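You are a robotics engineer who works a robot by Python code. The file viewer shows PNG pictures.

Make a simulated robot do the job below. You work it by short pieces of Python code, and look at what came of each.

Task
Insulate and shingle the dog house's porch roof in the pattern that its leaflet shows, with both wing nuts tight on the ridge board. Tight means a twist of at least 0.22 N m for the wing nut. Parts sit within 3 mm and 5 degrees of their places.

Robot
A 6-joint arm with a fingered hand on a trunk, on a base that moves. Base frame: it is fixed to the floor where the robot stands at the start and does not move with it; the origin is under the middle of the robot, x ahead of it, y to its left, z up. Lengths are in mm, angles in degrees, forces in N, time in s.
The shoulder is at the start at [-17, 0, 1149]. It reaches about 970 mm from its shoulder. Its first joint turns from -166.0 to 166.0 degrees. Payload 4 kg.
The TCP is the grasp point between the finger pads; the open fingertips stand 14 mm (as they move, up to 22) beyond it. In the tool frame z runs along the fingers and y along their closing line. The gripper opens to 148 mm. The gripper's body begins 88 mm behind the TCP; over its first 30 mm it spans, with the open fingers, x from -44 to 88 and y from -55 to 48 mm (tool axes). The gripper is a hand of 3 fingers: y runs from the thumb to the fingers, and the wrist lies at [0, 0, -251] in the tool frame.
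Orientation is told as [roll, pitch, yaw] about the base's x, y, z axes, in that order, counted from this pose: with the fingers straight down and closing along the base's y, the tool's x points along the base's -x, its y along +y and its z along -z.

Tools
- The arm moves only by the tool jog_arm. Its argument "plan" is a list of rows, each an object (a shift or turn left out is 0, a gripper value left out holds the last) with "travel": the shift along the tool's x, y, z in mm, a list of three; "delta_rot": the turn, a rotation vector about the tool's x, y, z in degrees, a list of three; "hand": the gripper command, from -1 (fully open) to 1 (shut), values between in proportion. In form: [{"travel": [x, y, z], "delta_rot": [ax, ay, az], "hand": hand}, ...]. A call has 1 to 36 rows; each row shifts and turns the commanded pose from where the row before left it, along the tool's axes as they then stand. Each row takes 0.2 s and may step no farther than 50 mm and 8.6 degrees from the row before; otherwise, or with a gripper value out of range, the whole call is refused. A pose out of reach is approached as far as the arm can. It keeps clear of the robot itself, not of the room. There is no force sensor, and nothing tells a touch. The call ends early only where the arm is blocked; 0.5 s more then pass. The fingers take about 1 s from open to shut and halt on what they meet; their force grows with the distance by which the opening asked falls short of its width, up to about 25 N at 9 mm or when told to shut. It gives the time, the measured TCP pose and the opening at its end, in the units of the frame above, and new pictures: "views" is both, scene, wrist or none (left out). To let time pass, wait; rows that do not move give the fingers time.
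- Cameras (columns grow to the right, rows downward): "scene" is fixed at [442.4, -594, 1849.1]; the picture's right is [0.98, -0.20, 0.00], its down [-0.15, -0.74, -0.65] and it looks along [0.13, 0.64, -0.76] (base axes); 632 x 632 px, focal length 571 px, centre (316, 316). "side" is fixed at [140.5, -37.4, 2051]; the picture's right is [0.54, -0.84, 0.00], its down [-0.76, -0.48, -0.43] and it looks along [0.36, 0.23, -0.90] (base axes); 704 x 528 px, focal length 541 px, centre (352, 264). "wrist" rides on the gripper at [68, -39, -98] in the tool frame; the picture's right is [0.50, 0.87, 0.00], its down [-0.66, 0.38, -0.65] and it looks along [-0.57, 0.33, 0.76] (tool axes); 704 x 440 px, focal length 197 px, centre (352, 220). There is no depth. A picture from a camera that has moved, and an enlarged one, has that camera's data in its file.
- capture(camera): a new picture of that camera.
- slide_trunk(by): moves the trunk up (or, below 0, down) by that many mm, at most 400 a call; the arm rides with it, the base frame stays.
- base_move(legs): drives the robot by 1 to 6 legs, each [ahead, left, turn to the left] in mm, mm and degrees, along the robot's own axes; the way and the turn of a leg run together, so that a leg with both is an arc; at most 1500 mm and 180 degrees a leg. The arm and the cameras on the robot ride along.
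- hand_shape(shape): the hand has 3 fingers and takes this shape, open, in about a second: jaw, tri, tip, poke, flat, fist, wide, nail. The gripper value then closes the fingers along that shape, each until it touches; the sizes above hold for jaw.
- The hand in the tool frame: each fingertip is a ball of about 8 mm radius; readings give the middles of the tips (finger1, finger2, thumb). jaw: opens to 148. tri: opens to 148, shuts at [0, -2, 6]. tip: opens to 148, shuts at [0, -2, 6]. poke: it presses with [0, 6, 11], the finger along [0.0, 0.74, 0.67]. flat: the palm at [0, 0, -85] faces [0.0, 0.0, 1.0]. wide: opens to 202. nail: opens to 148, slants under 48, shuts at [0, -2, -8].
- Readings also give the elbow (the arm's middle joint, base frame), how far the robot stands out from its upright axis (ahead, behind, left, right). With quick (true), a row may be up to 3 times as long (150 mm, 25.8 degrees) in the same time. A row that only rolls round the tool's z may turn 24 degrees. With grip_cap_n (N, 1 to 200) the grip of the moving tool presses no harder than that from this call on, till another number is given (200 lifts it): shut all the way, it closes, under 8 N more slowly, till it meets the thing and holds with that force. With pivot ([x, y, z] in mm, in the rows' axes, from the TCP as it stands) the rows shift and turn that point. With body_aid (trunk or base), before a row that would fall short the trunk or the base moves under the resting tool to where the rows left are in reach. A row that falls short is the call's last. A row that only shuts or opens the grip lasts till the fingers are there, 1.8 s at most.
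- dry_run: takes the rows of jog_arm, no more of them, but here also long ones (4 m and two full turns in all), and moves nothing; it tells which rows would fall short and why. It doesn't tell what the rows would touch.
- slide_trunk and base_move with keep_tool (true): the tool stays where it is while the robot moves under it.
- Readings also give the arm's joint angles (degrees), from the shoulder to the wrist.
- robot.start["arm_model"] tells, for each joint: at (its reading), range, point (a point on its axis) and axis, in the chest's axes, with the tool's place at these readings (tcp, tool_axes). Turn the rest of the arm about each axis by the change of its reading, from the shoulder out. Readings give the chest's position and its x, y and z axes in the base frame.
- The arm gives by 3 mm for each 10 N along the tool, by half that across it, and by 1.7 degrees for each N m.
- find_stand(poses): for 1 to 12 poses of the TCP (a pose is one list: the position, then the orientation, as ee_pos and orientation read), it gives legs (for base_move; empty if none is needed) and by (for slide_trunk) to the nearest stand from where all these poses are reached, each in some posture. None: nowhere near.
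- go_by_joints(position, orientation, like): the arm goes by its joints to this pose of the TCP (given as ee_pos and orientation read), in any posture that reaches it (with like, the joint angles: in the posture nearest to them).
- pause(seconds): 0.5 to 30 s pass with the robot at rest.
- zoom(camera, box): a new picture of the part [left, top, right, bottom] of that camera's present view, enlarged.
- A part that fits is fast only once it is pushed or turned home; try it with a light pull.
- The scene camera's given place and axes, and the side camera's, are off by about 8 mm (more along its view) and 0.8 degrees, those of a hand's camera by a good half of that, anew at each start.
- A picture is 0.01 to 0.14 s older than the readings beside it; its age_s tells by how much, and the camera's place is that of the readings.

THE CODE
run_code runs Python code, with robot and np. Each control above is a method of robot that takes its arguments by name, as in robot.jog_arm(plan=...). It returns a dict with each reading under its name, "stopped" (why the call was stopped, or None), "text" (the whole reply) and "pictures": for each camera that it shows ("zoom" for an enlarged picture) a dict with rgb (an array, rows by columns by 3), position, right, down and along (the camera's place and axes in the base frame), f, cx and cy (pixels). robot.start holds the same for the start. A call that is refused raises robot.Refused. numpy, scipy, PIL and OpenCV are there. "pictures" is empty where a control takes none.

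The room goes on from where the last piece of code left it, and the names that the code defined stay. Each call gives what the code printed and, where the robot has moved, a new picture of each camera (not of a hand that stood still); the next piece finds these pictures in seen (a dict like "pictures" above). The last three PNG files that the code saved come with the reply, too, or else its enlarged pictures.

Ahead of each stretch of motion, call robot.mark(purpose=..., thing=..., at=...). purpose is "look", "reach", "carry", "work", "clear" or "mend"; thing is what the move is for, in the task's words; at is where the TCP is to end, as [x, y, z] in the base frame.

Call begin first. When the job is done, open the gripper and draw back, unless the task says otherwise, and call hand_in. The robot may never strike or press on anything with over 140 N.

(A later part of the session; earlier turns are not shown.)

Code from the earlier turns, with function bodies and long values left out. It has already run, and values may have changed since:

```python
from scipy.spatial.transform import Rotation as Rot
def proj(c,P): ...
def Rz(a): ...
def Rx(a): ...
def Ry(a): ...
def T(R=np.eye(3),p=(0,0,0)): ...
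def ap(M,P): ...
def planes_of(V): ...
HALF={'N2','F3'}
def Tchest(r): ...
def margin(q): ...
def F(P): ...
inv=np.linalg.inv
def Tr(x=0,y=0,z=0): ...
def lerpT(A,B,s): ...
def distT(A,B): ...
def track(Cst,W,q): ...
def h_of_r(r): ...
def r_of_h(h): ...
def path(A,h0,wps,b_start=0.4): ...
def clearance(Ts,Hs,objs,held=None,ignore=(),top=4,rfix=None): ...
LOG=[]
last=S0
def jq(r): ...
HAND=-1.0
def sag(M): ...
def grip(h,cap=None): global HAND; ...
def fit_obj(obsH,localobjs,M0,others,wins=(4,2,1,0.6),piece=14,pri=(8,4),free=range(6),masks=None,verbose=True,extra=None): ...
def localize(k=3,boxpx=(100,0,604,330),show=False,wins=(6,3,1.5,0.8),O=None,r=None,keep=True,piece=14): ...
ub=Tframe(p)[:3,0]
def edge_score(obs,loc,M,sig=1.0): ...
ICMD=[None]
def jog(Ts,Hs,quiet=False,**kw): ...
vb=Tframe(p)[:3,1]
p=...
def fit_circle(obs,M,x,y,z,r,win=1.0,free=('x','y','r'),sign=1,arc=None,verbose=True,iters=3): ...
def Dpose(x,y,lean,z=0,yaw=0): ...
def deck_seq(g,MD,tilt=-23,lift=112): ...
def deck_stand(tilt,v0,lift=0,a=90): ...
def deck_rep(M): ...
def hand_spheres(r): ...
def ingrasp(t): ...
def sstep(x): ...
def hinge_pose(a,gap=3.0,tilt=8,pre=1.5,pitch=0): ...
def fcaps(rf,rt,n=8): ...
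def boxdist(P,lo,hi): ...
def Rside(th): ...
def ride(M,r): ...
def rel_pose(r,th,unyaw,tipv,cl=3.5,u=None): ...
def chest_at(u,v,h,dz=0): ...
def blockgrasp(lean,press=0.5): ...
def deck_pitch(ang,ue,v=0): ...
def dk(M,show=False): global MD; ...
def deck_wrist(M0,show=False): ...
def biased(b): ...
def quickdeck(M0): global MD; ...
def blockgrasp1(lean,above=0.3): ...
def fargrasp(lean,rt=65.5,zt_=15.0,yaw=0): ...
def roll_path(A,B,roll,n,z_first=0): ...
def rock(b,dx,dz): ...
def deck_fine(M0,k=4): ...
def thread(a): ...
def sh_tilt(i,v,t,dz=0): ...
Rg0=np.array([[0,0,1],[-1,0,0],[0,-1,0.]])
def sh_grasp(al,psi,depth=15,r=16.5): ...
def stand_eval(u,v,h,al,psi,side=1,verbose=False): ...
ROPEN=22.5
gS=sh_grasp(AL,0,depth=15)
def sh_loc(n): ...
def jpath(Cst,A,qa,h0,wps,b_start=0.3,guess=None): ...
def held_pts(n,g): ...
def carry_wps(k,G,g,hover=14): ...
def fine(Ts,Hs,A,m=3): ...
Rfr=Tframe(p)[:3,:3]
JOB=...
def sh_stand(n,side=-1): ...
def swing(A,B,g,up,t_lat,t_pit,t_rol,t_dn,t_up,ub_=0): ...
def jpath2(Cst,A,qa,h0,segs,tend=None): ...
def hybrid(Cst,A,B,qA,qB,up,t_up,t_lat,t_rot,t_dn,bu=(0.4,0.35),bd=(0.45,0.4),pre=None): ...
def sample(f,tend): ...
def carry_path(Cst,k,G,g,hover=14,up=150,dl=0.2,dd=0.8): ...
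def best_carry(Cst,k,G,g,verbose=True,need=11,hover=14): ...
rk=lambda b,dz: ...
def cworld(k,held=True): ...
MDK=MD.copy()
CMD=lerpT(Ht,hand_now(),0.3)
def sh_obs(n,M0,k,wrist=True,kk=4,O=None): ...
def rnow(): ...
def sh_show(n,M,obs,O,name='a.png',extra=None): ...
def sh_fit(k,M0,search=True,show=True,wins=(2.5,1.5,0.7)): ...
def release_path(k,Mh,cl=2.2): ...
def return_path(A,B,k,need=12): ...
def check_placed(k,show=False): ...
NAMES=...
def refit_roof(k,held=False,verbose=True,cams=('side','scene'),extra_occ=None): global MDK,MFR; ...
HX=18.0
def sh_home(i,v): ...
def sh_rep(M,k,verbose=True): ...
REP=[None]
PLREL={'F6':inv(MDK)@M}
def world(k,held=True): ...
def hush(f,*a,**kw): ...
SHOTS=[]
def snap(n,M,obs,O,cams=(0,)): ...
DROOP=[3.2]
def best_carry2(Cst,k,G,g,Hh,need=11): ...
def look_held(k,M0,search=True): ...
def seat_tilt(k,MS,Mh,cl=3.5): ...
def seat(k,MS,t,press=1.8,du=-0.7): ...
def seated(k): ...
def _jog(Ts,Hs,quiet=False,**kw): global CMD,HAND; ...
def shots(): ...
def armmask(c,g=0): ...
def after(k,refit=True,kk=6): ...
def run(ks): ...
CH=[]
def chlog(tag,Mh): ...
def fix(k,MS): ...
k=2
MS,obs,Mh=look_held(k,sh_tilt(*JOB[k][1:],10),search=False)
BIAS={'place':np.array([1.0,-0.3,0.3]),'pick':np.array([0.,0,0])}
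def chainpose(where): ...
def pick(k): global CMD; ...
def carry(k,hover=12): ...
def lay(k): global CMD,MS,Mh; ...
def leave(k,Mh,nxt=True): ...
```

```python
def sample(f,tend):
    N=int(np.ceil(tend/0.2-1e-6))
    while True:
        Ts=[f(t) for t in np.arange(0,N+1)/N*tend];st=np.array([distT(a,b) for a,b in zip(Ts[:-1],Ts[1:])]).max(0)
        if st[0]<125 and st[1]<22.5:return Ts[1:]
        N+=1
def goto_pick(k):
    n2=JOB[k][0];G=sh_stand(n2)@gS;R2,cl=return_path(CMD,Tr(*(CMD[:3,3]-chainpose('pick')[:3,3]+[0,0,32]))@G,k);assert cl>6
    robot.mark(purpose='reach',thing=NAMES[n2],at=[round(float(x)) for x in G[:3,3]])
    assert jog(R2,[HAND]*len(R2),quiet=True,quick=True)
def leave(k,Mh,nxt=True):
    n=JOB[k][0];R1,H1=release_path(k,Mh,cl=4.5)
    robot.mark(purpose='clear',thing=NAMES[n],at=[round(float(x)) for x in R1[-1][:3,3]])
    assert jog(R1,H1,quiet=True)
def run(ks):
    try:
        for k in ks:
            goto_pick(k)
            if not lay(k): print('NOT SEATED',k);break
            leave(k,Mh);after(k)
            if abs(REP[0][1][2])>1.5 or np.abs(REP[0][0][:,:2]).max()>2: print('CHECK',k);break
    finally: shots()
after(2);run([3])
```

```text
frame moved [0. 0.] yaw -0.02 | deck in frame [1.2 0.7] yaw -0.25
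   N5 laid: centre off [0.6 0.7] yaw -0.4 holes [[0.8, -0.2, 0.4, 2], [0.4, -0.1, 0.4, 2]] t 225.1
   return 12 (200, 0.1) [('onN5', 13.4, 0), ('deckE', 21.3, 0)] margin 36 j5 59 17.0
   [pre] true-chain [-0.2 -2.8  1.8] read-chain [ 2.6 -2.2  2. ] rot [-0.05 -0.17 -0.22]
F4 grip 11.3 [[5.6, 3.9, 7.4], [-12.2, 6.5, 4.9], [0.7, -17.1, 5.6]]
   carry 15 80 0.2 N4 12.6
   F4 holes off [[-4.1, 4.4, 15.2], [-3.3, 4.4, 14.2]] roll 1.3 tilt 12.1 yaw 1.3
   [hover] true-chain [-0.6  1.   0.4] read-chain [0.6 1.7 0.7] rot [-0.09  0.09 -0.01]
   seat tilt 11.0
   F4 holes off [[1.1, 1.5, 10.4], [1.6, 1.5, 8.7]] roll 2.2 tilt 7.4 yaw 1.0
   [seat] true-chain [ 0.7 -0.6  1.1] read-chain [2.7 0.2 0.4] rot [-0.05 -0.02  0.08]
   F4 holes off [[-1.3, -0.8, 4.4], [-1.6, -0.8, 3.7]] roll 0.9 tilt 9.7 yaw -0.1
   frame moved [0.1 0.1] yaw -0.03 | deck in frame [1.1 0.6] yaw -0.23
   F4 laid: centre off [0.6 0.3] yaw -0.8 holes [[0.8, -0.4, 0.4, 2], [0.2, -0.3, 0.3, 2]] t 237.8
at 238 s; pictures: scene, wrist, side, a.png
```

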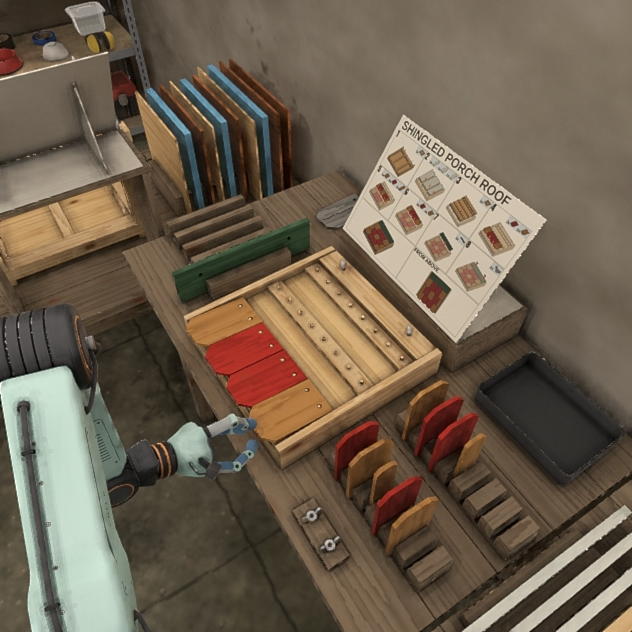

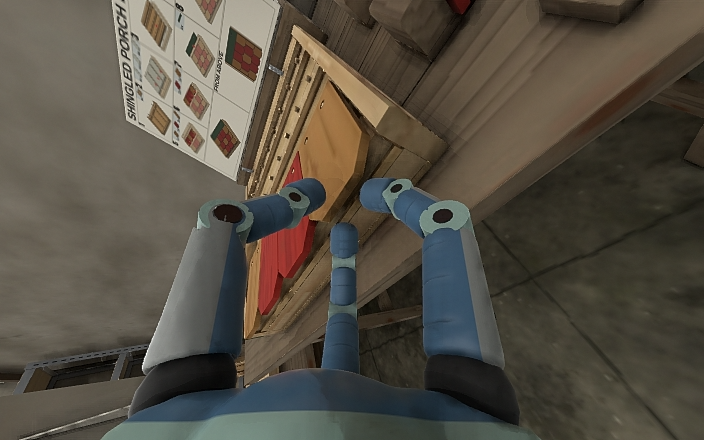

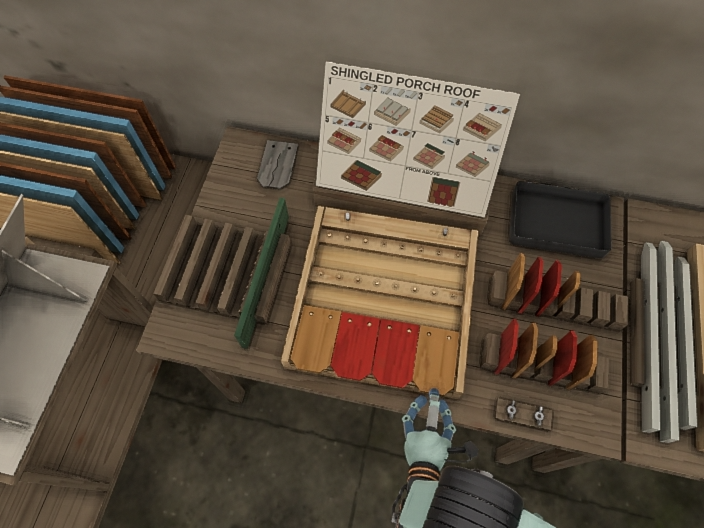

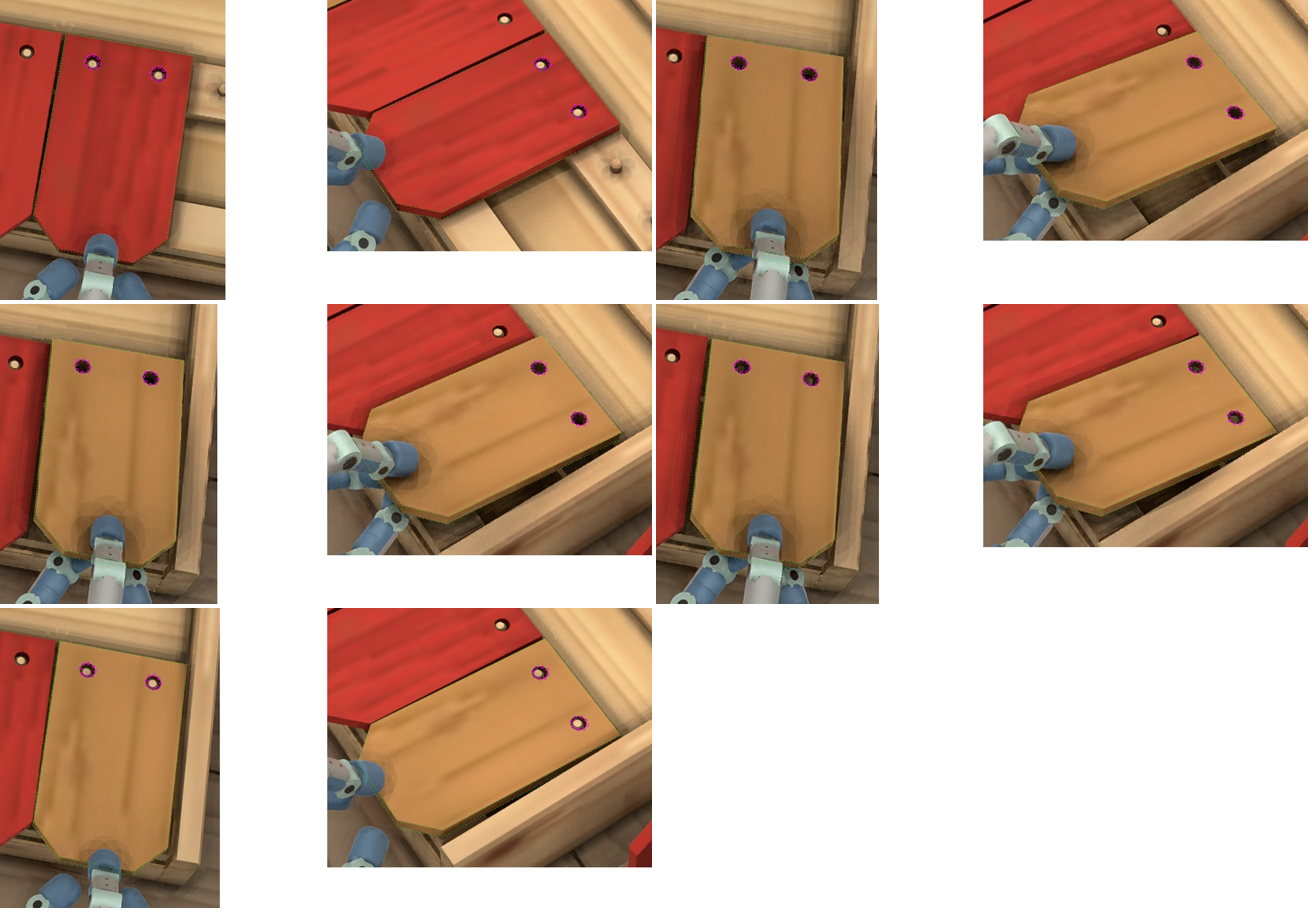

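```python
FF=dict(yaw=1.0,u=-2.0,v=1.6)
def carry(k):
    n,i,v=JOB[k];pv=np.array([-135,0,4.]);g=inv(Tr(*pv)@T(Rz(FF['yaw'])@Ry(DROOP[0]))@Tr(*(-pv)))@gS;t=11 if i==0 else 16;hover=19 if abs(v)>130 else 14
    Hh=sh_tilt(i,v,t,hover)@g;Hc=Tr(*(CMD[:3,3]-chainpose('place')[:3,3]-FF['u']*ub-FF['v']*vb))@Hh
    Ts,cl=best_carry2(Tchest(last),k,CMD,gS,Hc);assert cl>6
    robot.mark(purpose='carry',thing=NAMES[n],at=[round(float(x)) for x in (sh_tilt(i,v,t)@g)[:3,3]])
    assert jog(Ts,[1]*len(Ts),quiet=True,quick=True);assert 3<last['width']<14,last['width']
    return Hh@inv(g)
def seat(k,MS,t,press=1.8,du=-0.7):
    n,i,v=JOB[k];g=inv(MS)@CMD;Tg=Tr(*(du*ub))@sh_tilt(i,v,t)@g;dv=REP[0][0][:,1].mean()
    h1=17 if (abs(v)>130 and dv*np.sign(v)>1.5) else 11
    Ts,Hs=path(CMD,1,[dict(T=Tr(0,0,h1)@Tg,v=40,w=15,b=0.2,t=0.3),dict(T=Tr(0,0,-press)@Tg,v=32,b=0.2)],b_start=0.2);assert jog(Ts,Hs,quiet=True)
def lay(k):
    global MS,Mh,CMD
    pick(k);M0=carry(k);MS,obs,Mh=look_held(k,M0);chlog('hover',Mh);t=seat_tilt(k,MS,Mh);print('   seat tilt',t)
    dev=Mh[:3,3]-chainpose('place')[:3,3]
    seat(k,Tr(*(-0.5*(dev@ub)*ub-0.15*(dev@vb)*vb))@MS,t,du=-1.1);MS,obs,Mh=look_held(k,sh_tilt(*JOB[k][1:],t-1),search=False);chlog('seat',Mh)
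    for _ in range(2):
        if seated(k) or np.abs(REP[0][0][:,:2]).max()>6:break
        fix(k,MS);MS,obs,Mh=look_held(k,sh_tilt(*JOB[k][1:],t-1),search=False)
    return seated(k)
try:
    goto_pick(4);print(lay(4))
finally: shots()
```

```text
return 11 (215, 0.4) [('onF4', 16.5, 0), ('deckE', 26.0, 0)] margin 24 j5 59 19.0
   [pre] true-chain [-0.2 -0.   0.4] read-chain [ 2.  -0.4 -1. ] rot [ 0.08 -0.17  0.08]
F3 grip 8.6 [[8.8, 6.0, 7.3], [-11.9, 6.7, 5.7], [-0.1, -15.6, 6.0]]
   carry 14 180 0.2 F2 21.3
   F3 holes off [[-1.7, -1.9, 26.4]] roll 0.8 tilt 16.6 yaw -0.9
   [hover] true-chain [-1.3 -1.   3.5] read-chain [0.3 0.4 3.7] rot [ 0.27 -0.05  0.44]
   seat tilt 13.5
   F3 holes off [[0.5, -0.9, 4.3]] roll -0.5 tilt 11.8 yaw 0.2
   [seat] true-chain [0.7 0.1 1.3] read-chain [ 0.6 -0.1  1.7] rot [ 0.27  0.12 -0.08]
True
at 248 s; pictures: scene, wrist, side, a.png
```

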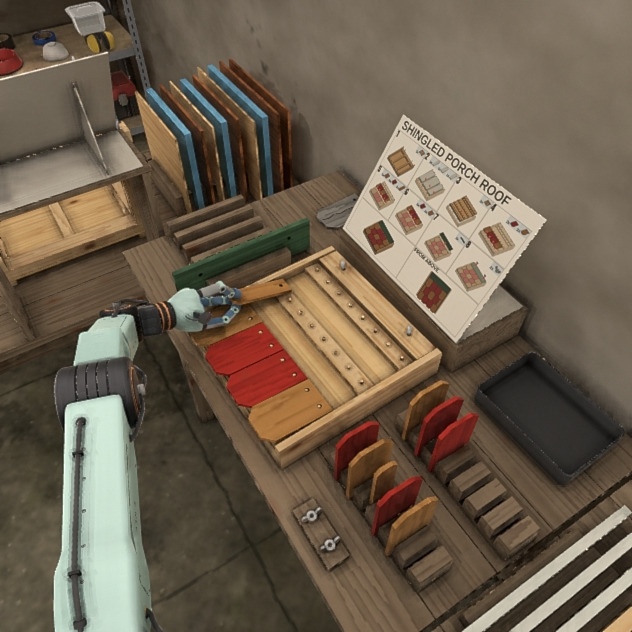

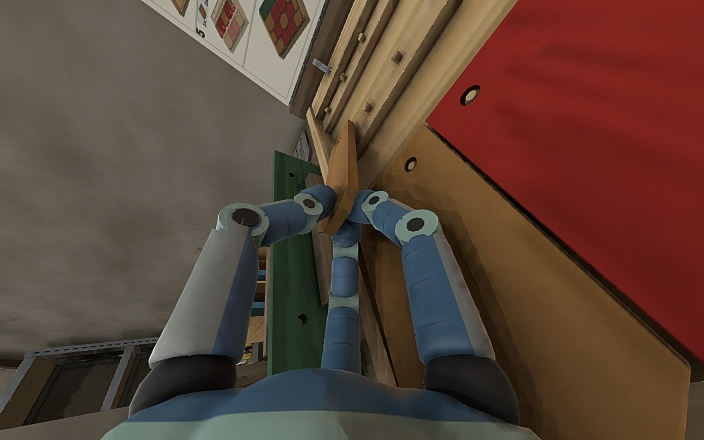

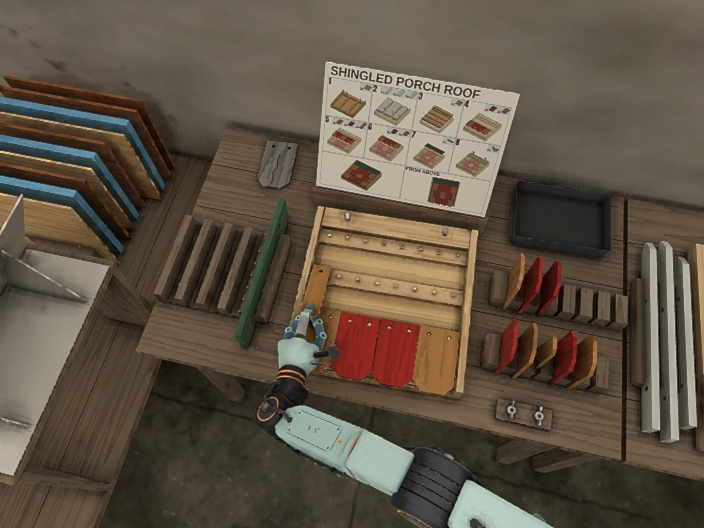

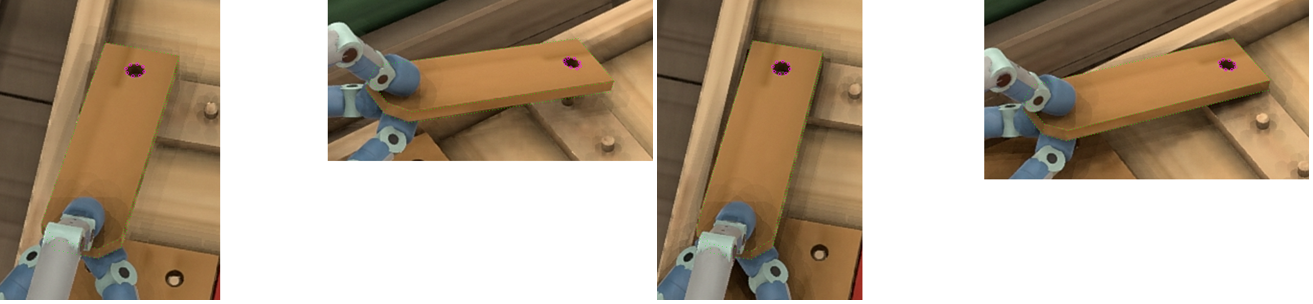

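```python
try:
    R1,H1=release_path(4,Mh,cl=4.5);print([(F(M[:3,3])-F(CMD[:3,3])).round(1).tolist() for M in R1])
    leave(4,Mh);after(4)
finally: shots()
```

```text
[[-1.4, 0.0, 5.1], [-5.6, 0.0, 2.8], [-10.4, -0.0, 1.9], [-16.3, -0.0, 2.0], [-27.3, -0.0, 2.9]]
   frame moved [0.1 0.1] yaw -0.03 | deck in frame [1.1 0.7] yaw -0.23
   F3 laid: centre off [ 0.6 -1.4] yaw 0.6 holes [[0.6, -0.9, 0.3, 2]] t 249.0
at 249 s; pictures: scene, wrist, side, a.png
```

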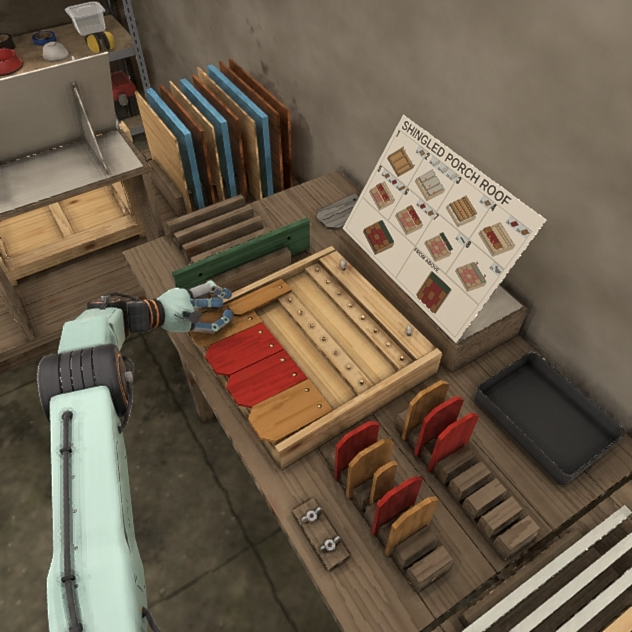

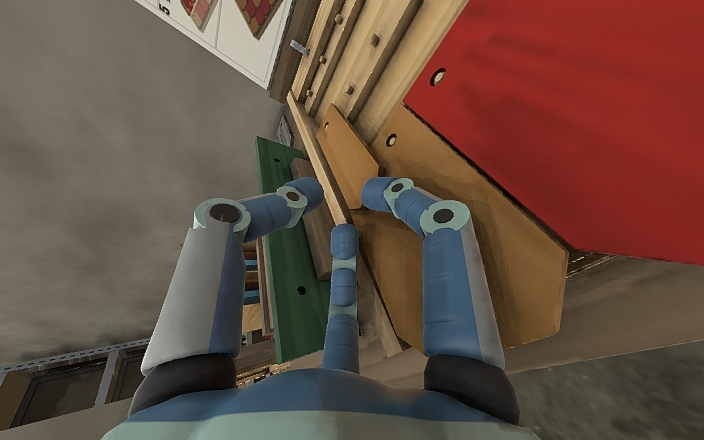

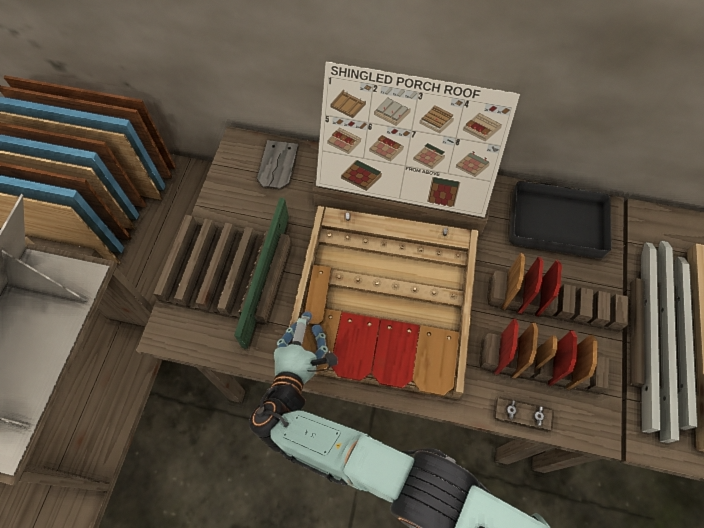

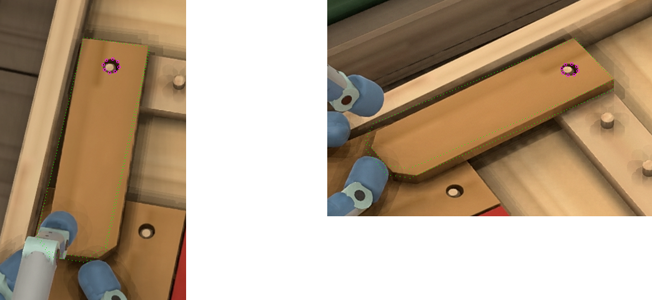

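```python
def after(k,refit=True,kk=6):
    n=JOB[k][0]
    if refit:refit_roof(k+1,cams=('side',))
    M0=sh_home(*JOB[k][1:]);O=world(k);obs,masks,_=sh_obs(n,M0,k,wrist=False,kk=kk)
    if n in HALF:
        c=[M0@Tr(-HX,dy,0)@T(Rz(a))@Tr(HX,0,0) for a in np.arange(-6,6.1,0.5) for dy in (-1,0,1)];M0=c[int(np.argmax([edge_score(obs,{'S':sh_loc(n)},M) for M in c]))]
    M=fit_obj(obs[:1],{'S':sh_loc(n)},M0,O,wins=(1.2,0.7,0.4),piece=7,masks=masks[:1],pri=(3,3),free=(0,1,5),verbose=False);D=sh_rep(M,k,False);PLREL[n]=inv(MDK)@M;hs=[]
    for y in ((0,) if n in HALF else (22.5,-22.5)):
        ob=[o for o,m in zip(obs,masks) if not m(proj(o[1],ap(M,np.array([[-HX,y,8.]]))))]
        if not ob: hs.append(None);continue
        q=fit_circle(ob,M,-HX,y,p['st'],5,win=0.8,free='xyz' if len(ob)==2 else 'xy',verbose=False);hs.append((ap(D,np.array([q['x'],q['y'],q['z']]))-[-HX,y,p['st']]).round(1).tolist()+[len(ob)])
    print('   %s laid: centre off'%n,(ap(D,np.array([-75,0,4.]))-[-75,0,4])[:2].round(1),'yaw %.1f'%REP[0][1][2],'holes',hs,'t',last['time_s']);snap(n,M,obs,O,(0,1));return M,obs
M,obs=after(4,False);SHOTS.clear();sh_show('F3',M,obs,world(4))
```

```text
F3 laid: centre off [ 0.8 -4.4] yaw 3.7 holes [[0.6, -0.9, 0.3, 2]] t 249.0
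at 249 s; pictures: a.png
```

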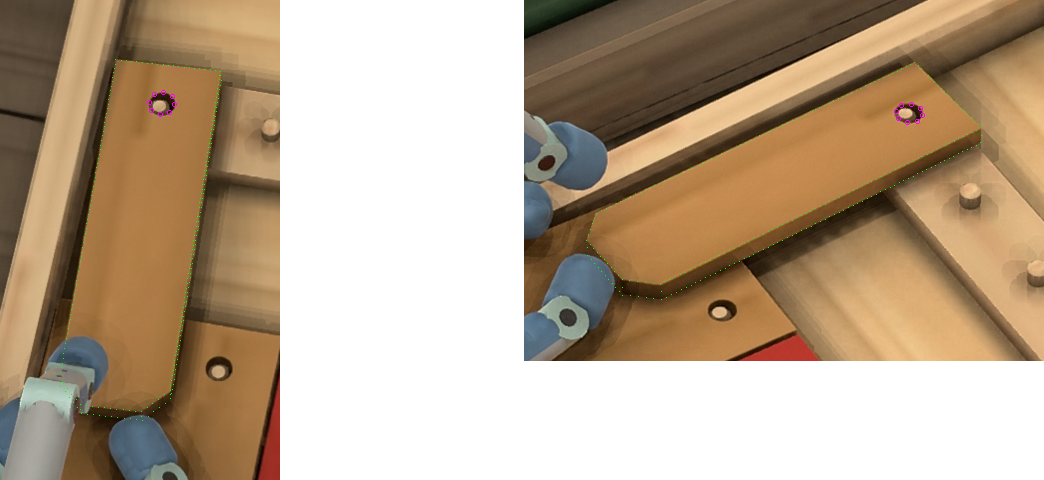

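```python
def nudge(k,M,side,goal=0.8,xs=-128,show=True):
    """push a shingle's tail sideways with one fingertip; side=-1: the finger stands at its right edge"""
    n,i,v=JOB[k];Hm=sh_home(i,v);w=p['sh'] if n in HALF else p['sw'];r=r_of_h(HAND);y0=ap(inv(Hm)@M,np.array([xs,side*w,0]))[1]
    tip=np.array([-side*0.866*r,r/2,6]);R=Hm[:3,:3]@Rx(-side*23)@Ry(34)@Rg0
    def at(x,y,z): return T(R,ap(Hm,np.array([x,y,z]))-R@tip)
    Ht=hush(localize,O=world(k+1,False),r=r,keep=False,boxpx=(120,0,640,330));off=Tr(*(CMD[:3,3]-lerpT(Ht,chainpose('place'),0.4)[:3,3]))
    A=[at(xs-24,y0+side*15,19),at(xs,y0+side*14,11.5),at(xs,side*(w+8.8)-side*goal,11.5),at(xs-8,side*(w+14),24)]
    O=cworld(k+1,False);print(clearance(A[:2],[HAND]*2,O,rfix=r,top=3),clearance(A[2:3],[HAND],O,rfix=r,top=3))
    robot.mark(purpose='mend',thing=NAMES[n],at=[round(float(x)) for x in A[2][:3,3]])
    Ts,Hs=path(CMD,HAND,[dict(T=off@A[0],v=80,w=36,b=0.25),dict(T=off@A[1],v=60,b=0.2),dict(T=off@A[2],v=25,b=0.25),dict(T=off@A[3],v=60,b=0.2)],b_start=0.25)
    return Ts,Hs
Ts,Hs=nudge(4,M,-1,goal=1.5);Q=track(Tchest(last),Ts,jq(last));print(len(Ts),min(margin(q) for q in Q),Q[:,2].min(),clearance(Ts[:4],Hs[:4],cworld(5,False),rfix=22.5,top=2))
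assert jog(Ts,Hs,quiet=True)
M,obs=after(4);shots()
```

```text
[(('hand', 'onF6'), (0.2, 1, 2)), (('hand', 'onF5'), (0.3, 1, 3)), (('hand', 'onF3'), (5.3, 1, 0))] [(('hand', 'onF3'), (-4.9, 0, 0)), (('hand', 'onF6'), (-0.0, 0, 2)), (('hand', 'onF5'), (0.7, 0, 4))]
12 45.40261935298558 55.20952426004954 [(('hand', 'onF3'), (4.1, 1, 6)), (('hand', 'onF6'), (4.5, 0, 2))]
   frame moved [0.  0.1] yaw -0.03 | deck in frame [1.1 0.7] yaw -0.24
   F3 laid: centre off [ 1.1 -2.1] yaw 1.5 holes [[0.9, -1.0, 0.4, 2]] t 251.8
at 252 s; pictures: scene, wrist, side, a.png
```

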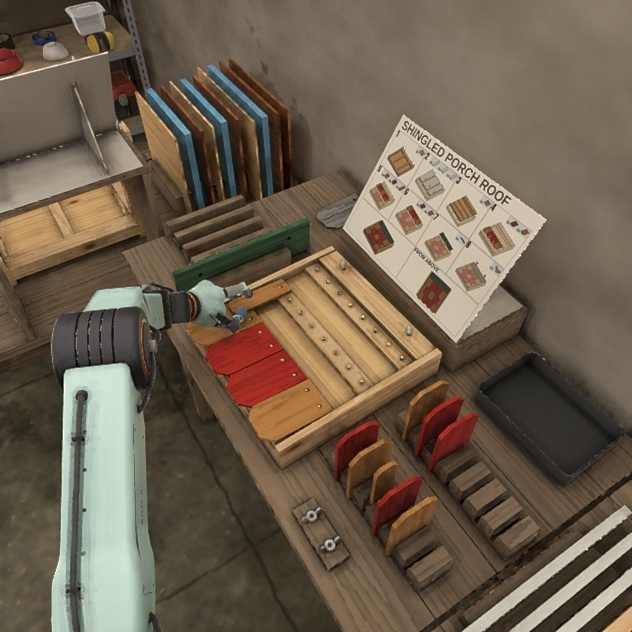

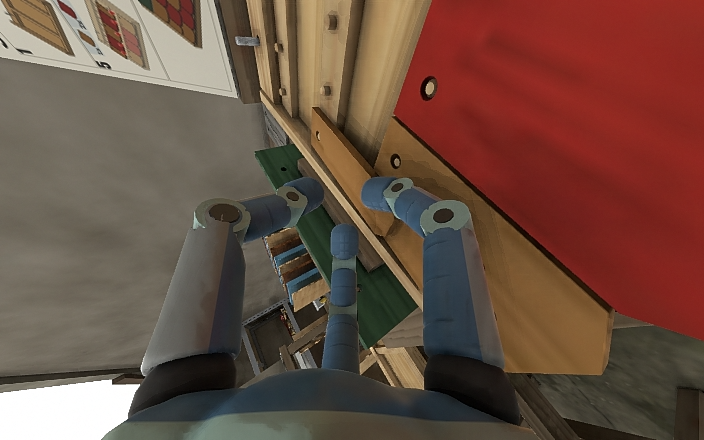

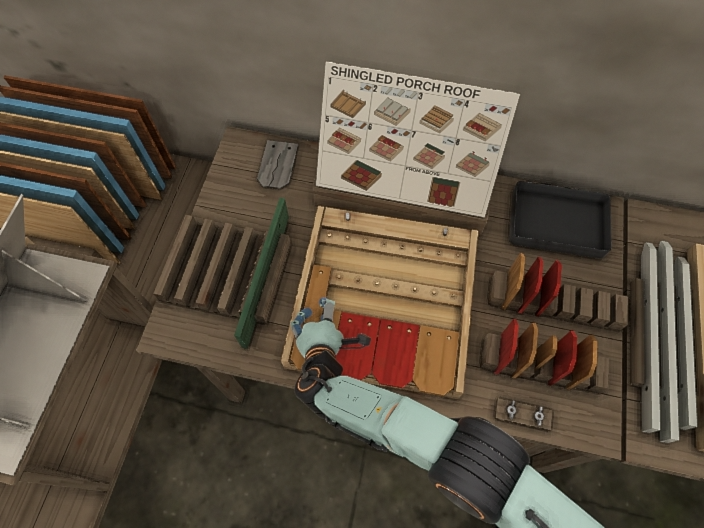

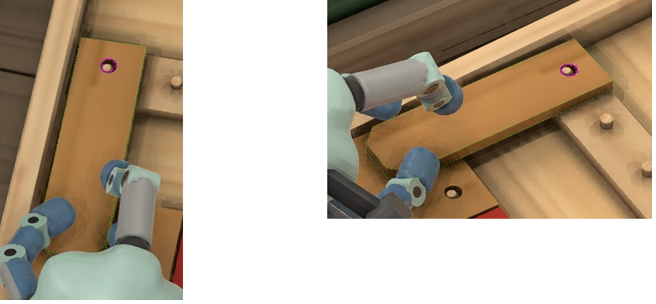

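```python
Hm=sh_home(1,157.5);r=r_of_h(HAND);tip=np.array([0.866*r,r/2,6])
Ht=hush(localize,O=world(5,False),r=r,keep=False,boxpx=(120,0,640,330));now=ap(inv(Hm)@Ht,tip);print(now)
mv=lambda x,y,z:Tr(*(Hm[:3,:3]@(np.array([x,y,z])-now)))@CMD
A=[mv(-130,-36,11),mv(-129,-27.5,11)]
assert jog(*path(CMD,HAND,[dict(T=A[0],v=50,b=0.2),dict(T=A[1],v=25,b=0.2)],b_start=0.2),quiet=True)
M,obs=after(4);Ht=hush(localize,O=world(5,False),r=r,keep=False,boxpx=(120,0,640,330));print(ap(inv(Hm)@Ht,tip));shots()
```

```text
[-135.96  -35.37   24.03]
   frame moved [0.  0.1] yaw -0.03 | deck in frame [1.1 0.7] yaw -0.24
   F3 laid: centre off [ 1.1 -0.4] yaw -0.4 holes [[0.9, -1.0, 0.3, 2]] t 253.2
[-129.58  -27.01   11.5 ]
at 253 s; pictures: scene, wrist, side, a.png
```

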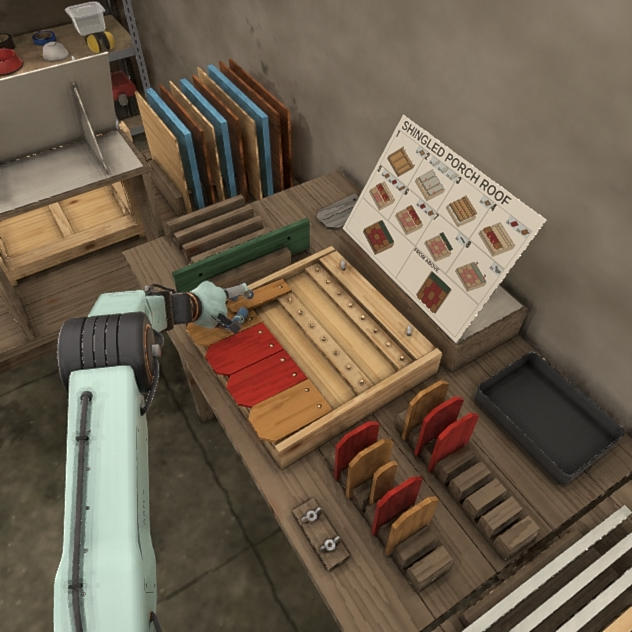

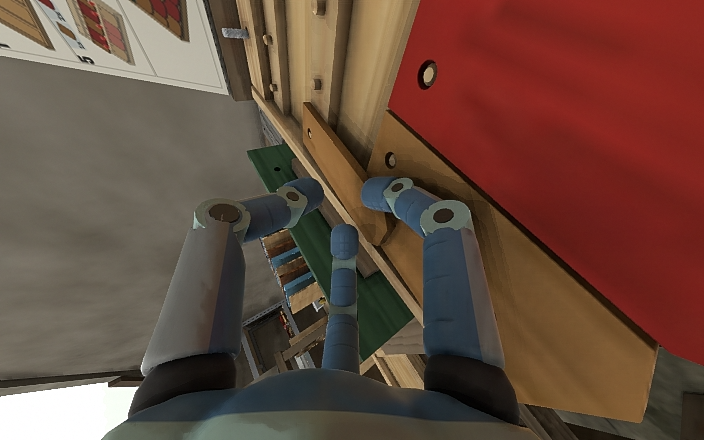

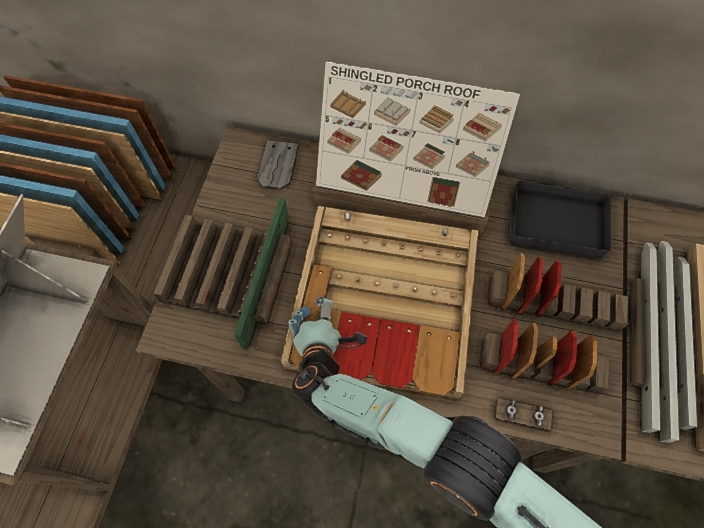

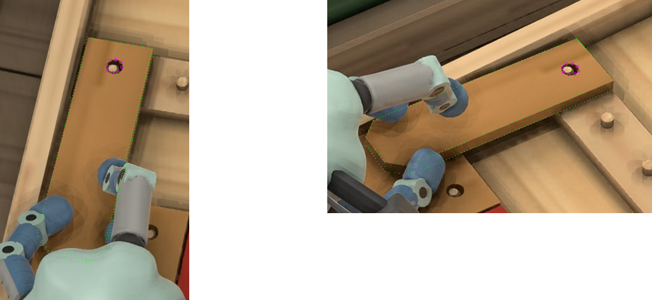

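```python
FF.update(yaw=0.6,u=-2.0,v=0.8)
robot.mark(purpose='clear',thing='half shingle',at=[round(float(x)) for x in CMD[:3,3]+[0,0,12]])
def goto_pick(k,first=None):
    n2=JOB[k][0];G=sh_stand(n2)@gS;A=first if first is not None else CMD
    R2,cl=return_path(A,Tr(*(CMD[:3,3]-chainpose('pick')[:3,3]+[0,0,32]))@G,k);assert cl>6
    if first is not None:R2=[first]+R2
    robot.mark(purpose='reach',thing=NAMES[n2],at=[round(float(x)) for x in G[:3,3]])
    assert jog(R2,[HAND]*len(R2),quiet=True,quick=True)
def run(ks,first=None):
    try:
        for k in ks:
            goto_pick(k,first);first=None
            if not lay(k): print('NOT SEATED',k);break
            leave(k,Mh);after(k);del SHOTS[-3]
            if abs(REP[0][1][2])>1.5 or np.abs(REP[0][0][:,:2]).max()>2: print('CHECK',k);break
    finally: shots()
run([5,6,7],first=Tr(*(-4*vb+[0,0,5]))@CMD)
```

```text
return 10 (200, 0.1) [('F2', 27.2, 12), ('F1', 29.3, 12)] margin 52 j5 40 20.0
   [pre] true-chain [-2.1 -2.4  4.5] read-chain [ 1.2 -3.2  1.4] rot [0.1  0.01 0.04]
F2 grip 8.5 [[13.2, 8.2, 6.1], [-7.5, 6.0, 6.4], [0.2, -15.7, 6.7]]
   carry 14 130 0.4 F1 11.0
   F2 holes off [[-0.5, -0.9, 18.8], [-0.2, -0.9, 19.8]] roll -1.4 tilt 17.1 yaw -0.1
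   [hover] true-chain [2.2 0.4 1.5] read-chain [ 2.  -0.2  1.6] rot [ 0.35  0.17 -0.06]
   seat tilt 14.0
   F2 holes off [[-1.4, -1.0, 4.3], [-1.3, -1.0, 4.2]] roll 0.1 tilt 12.6 yaw 0.1
   [seat] true-chain [-0.4 -1.1  1.1] read-chain [ 1.4 -0.7  0.9] rot [ 0.15  0.13 -0.06]
   frame moved [0. 0.] yaw -0.02 | deck in frame [1.1 0.7] yaw -0.25
   F2 laid: centre off [ 0.6 -1.2] yaw -0.0 holes [[0.7, -1.0, 0.5, 2], [0.7, -0.9, 0.4, 2]] t 264.6
   return 11 (200, 0.1) [('N4', 25.5, 14), ('N3', 28.0, 14)] margin 34 j5 41 20.0
   [pre] true-chain [-3.4  0.4 -1.6] read-chain [-2.7 -1.  -2.8] rot [0.3  0.06 0.04]
N4 grip 8.8 [[11.0, 5.9, 6.2], [-6.7, 5.2, 6.5], [0.0, -16.0, 6.4]]
   carry 14 130 0.4 N3 15.0
   N4 holes off [[-0.5, 1.9, 19.9], [0.0, 2.0, 21.0]] roll -1.4 tilt 16.5 yaw 0.3
   [hover] true-chain [-1.2  2.   2.6] read-chain [-0.7  2.1  0.9] rot [-0.14  0.14  0.29]
   seat tilt 13.5
   N4 holes off [[0.3, -0.6, 4.3], [0.4, -0.6, 3.6]] roll 0.9 tilt 12.6 yaw 0.4
   [seat] true-chain [0.2 0.3 2.3] read-chain [1.3 0.6 1.7] rot [ 0.26 -0.    0.33]
   frame moved [0.1 0. ] yaw -0.02 | deck in frame [1.  0.7] yaw -0.25
   N4 laid: centre off [ 0.7 -1. ] yaw -0.4 holes [[0.7, -0.8, 0.3, 2], [0.4, -0.8, 0.3, 2]] t 275.6
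   return 11 (200, 0.1) [('N3', 24.7, 14), ('N2', 27.2, 14)] margin 35 j5 41 22.0
   [pre] true-chain [ 0.1 -0.8  0.2] read-chain [ 1.3 -1.  -0. ] rot [ 0.28 -0.15 -0.02]
N3 grip 8.5 [[8.1, 5.1, 6.1], [-8.7, 5.8, 5.9], [-0.1, -16.0, 6.1]]
   carry 13 80 0.4 N2 12.5
   N3 holes off [[-3.1, 4.7, 23.8], [-3.2, 4.7, 23.0]] roll 1.1 tilt 16.9 yaw 0.2
   [hover] true-chain [-2.1  3.5  5.5] read-chain [-1.1  3.7  2.9] rot [0.06 0.13 0.2 ]
   seat tilt 14.0
   N3 holes off [[-0.3, -0.8, 4.6], [0.1, -0.8, 4.8]] roll -0.3 tilt 14.1 yaw 0.4
   [seat] true-chain [-1.2  0.7  0.2] read-chain [-0.1  0.8  0.3] rot [ 0.22 -0.27 -0.02]
   frame moved [0.1 0. ] yaw -0.02 | deck in frame [1.1 0.7] yaw -0.24
   N3 laid: centre off [0.4 1.8] yaw -0.4 holes [[0.4, -0.8, 0.4, 2], [0.7, -0.8, 0.4, 2]] t 286.6
at 287 s; pictures: scene, wrist, side, a.png
```

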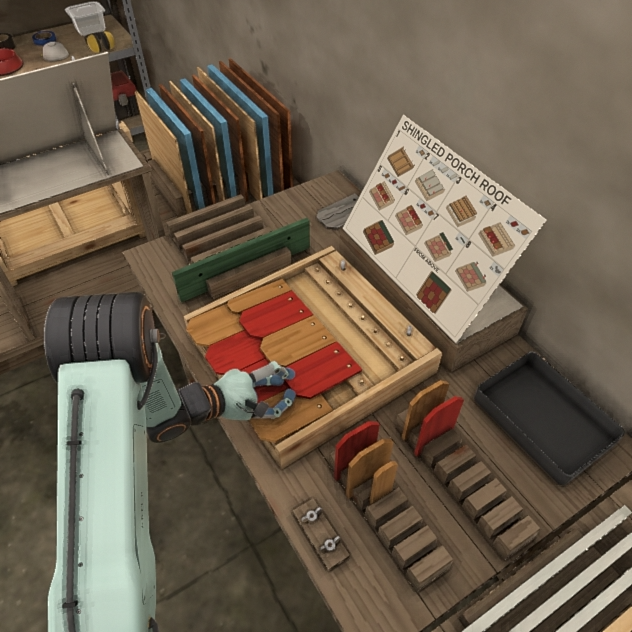

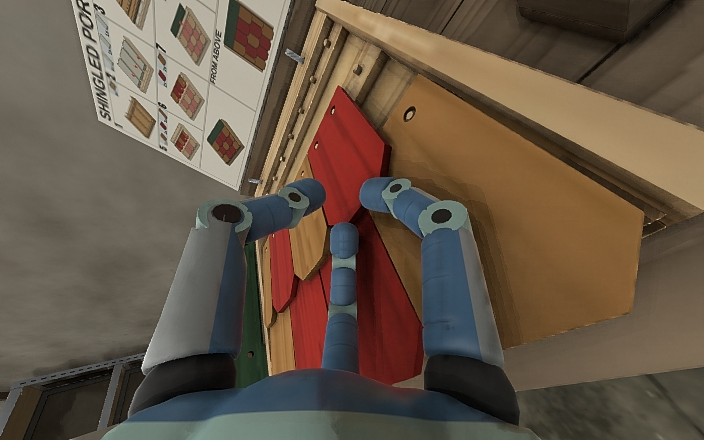

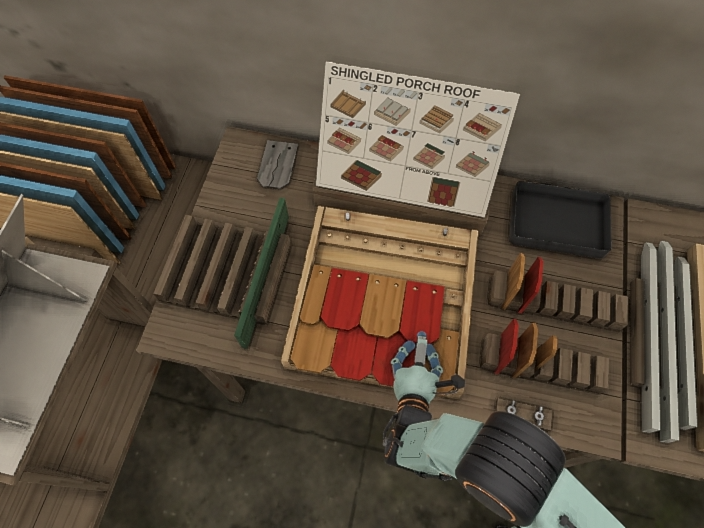

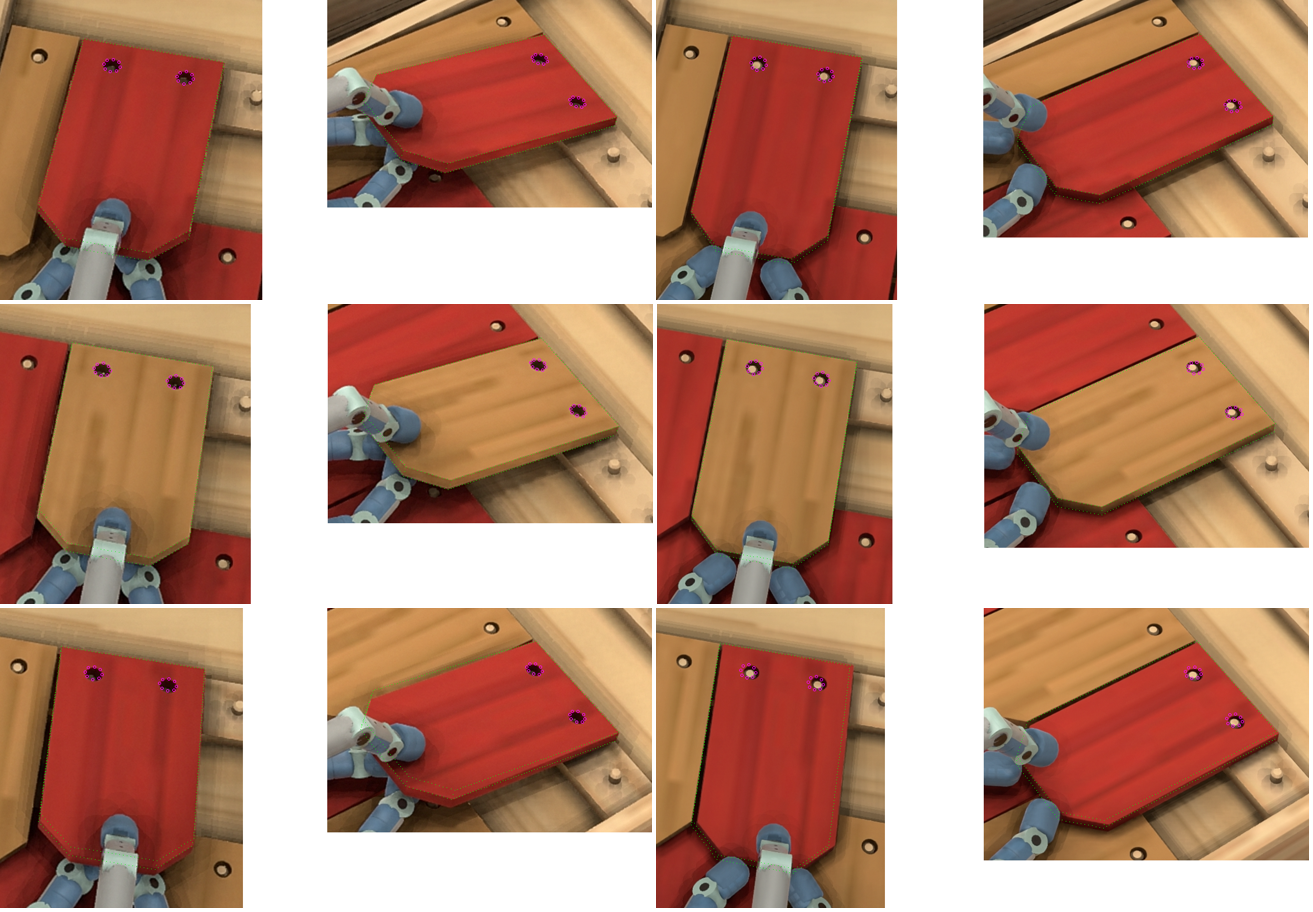

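```python
PLREL['N3']=inv(MDK)@sh_home(1,-90)@Tr(0.5,-0.8,0)@Tr(-HX,0,0)@T(Rz(0.3))@Tr(HX,0,0)
def release_path(k,Mh,cl=4.5):
    n,i,v=JOB[k];O=cworld(k);pl=[planes_of(V) for a,V in O.items() if a.startswith(('deck','on','rail','beam'))];off=CMD@inv(Mh);out=[];Hs=[];z=0;pv=np.array([0,4,6.])
    if n in HALF:
        dy=-ap(inv(sh_home(i,v))@Mh,np.array([0,0,6.]))[1];seq=((0.3,14.3,0,0),(1,17.6,1,0),(5,17.6,3,0.3),(10,17.6,5,0.8),(16,17.6,6,1),(28,17.6,7,1))
    else: dy=0;seq=((1.5,21.5,1.5,0),(6,21.5,4,0),(11,21.5,6,0),(17,21.5,7,0),(28,21.5,7,0))
    for back,r,dp,s in seq:
        S=np.vstack(fcaps(r,r,4)+[hand_spheres(r)[18:]]);M0=Tr(*(-back*ub+s*dy*vb))@Mh@Tr(*pv)@T(Rx(-dp))@Tr(*(-pv))
        def clear(dz):
            P=ap(M0,S[:,:3])+[0,0,dz];return min(((P@N.T-D).max(1)-S[:,3]).min() for N,D in pl)
        dz=z-(7 if 1.5<back<28 else 0)
        while clear(dz)<cl and dz<20:dz+=0.5
        z=dz;out.append(off@Tr(0,0,dz)@M0);Hs.append(h_of_r(r))
    return out,Hs
def goto_pick(k,first=None):
    n2=JOB[k][0];G=sh_stand(n2)@gS;A=first if first is not None else CMD
    R2,cl=return_path(A,Tr(*(CMD[:3,3]-chainpose('pick')[:3,3]+[0,0,32]))@G,k);assert cl>6
    if first is not None:R2=[first]+R2
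    robot.mark(purpose='reach',thing=NAMES[n2],at=[round(float(x)) for x in G[:3,3]])
    h=HAND if r_of_h(HAND)>20.5 else h_of_r(ROPEN)
    assert jog(R2,[HAND]*2+[h]*(len(R2)-2),quiet=True,quick=True)
try:
    goto_pick(8);print(lay(8));print('hand in shingle',ap(inv(MS)@Mh,np.array([0,0,6.])),last['fingertips'])
    R1,H1=release_path(8,Mh);print([(F(M[:3,3])-F(CMD[:3,3])).round(1).tolist() for M in R1])
finally: shots()
```

```text
return 11 (200, 0.1) [('N2', 24.9, 14), ('N1', 27.3, 14)] margin 33 j5 42 25.0
   [pre] true-chain [-0.2  0.6  1.2] read-chain [1.1 1.2 0.5] rot [ 0.1  -0.28 -0.22]
N2 grip 4.7 [[7.3, 5.0, 6.8], [-8.0, 4.2, 7.4], [-0.1, -17.7, 6.7]]
   carry 13 80 0.2 N1 11.7
   N2 holes off [[2.3, 2.6, 26.5]] roll 1.9 tilt 15.4 yaw 1.0
   [hover] true-chain [ 0.6 -0.4  0.3] read-chain [ 2.1 -0.2 -0.1] rot [0.35 0.15 0.36]
   seat tilt 13.5
   N2 holes off [[-0.8, -0.8, 4.5]] roll -0.1 tilt 12.4 yaw -0.7
   [seat] true-chain [0.6 0.2 0.3] read-chain [ 1.  -0.2  1.1] rot [ 0.16  0.05 -0.19]
True
hand in shingle [-135.3    -1.6    -1.86] [[3.6, 2.5, 5.3], [-4.5, 3.2, 4.8], [0.5, -14.2, 4.8]]
[[-0.3, 0.0, 3.5], [-0.9, 0.0, 7.6], [-4.7, 0.3, 2.2], [-9.5, 0.7, 0.8], [-15.4, 0.9, 0.4], [-27.3, 0.9, 0.4]]
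at 296 s; pictures: scene, wrist, side, a.png
```

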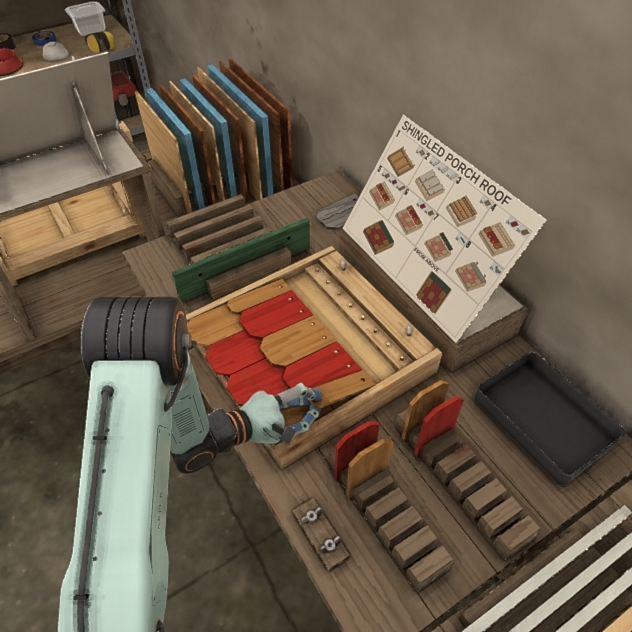

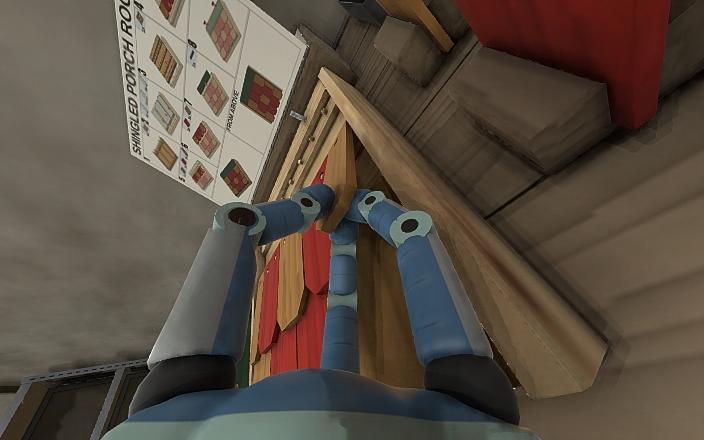

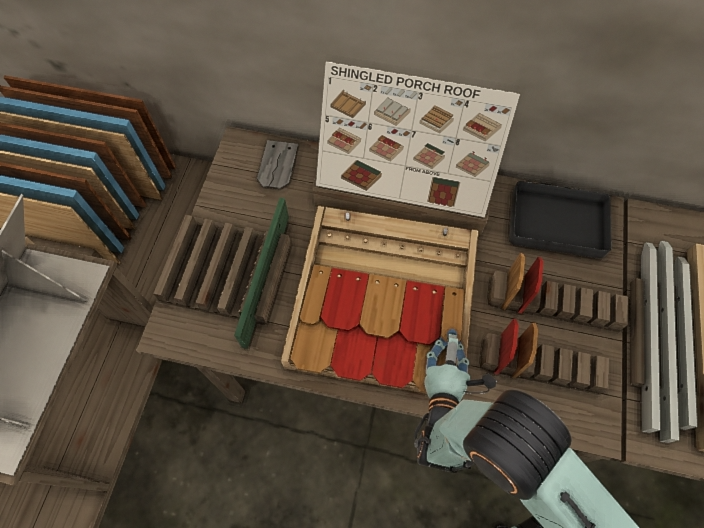

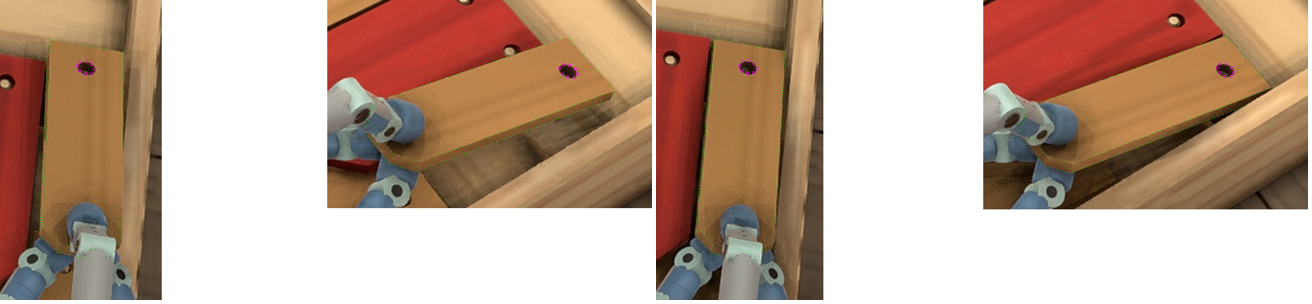

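```python
R1,H1=release_path(8,Mh,cl=2.8);print([(F(M[:3,3])-F(CMD[:3,3])).round(1).tolist() for M in R1])
robot.mark(purpose='clear',thing='half shingle',at=[round(float(x)) for x in R1[-1][:3,3]])
assert jog(R1,H1,quiet=True)
M,obs=after(8);SHOTS.clear();sh_show('N2',M,obs,world(8))
```

```text
[[-0.3, 0.0, 2.0], [-0.9, 0.0, 2.1], [-4.7, 0.3, 0.2], [-9.5, 0.7, -1.2], [-15.4, 0.9, -1.1], [-27.3, 0.9, -1.1]]
   frame moved [0.1 0. ] yaw -0.02 | deck in frame [1.1 0.7] yaw -0.25
   N2 laid: centre off [ 0.8 -1.6] yaw 1.9 holes [[0.5, 0.6, 0.4, 2]] t 297.9
at 298 s; pictures: scene, wrist, side, a.png
```

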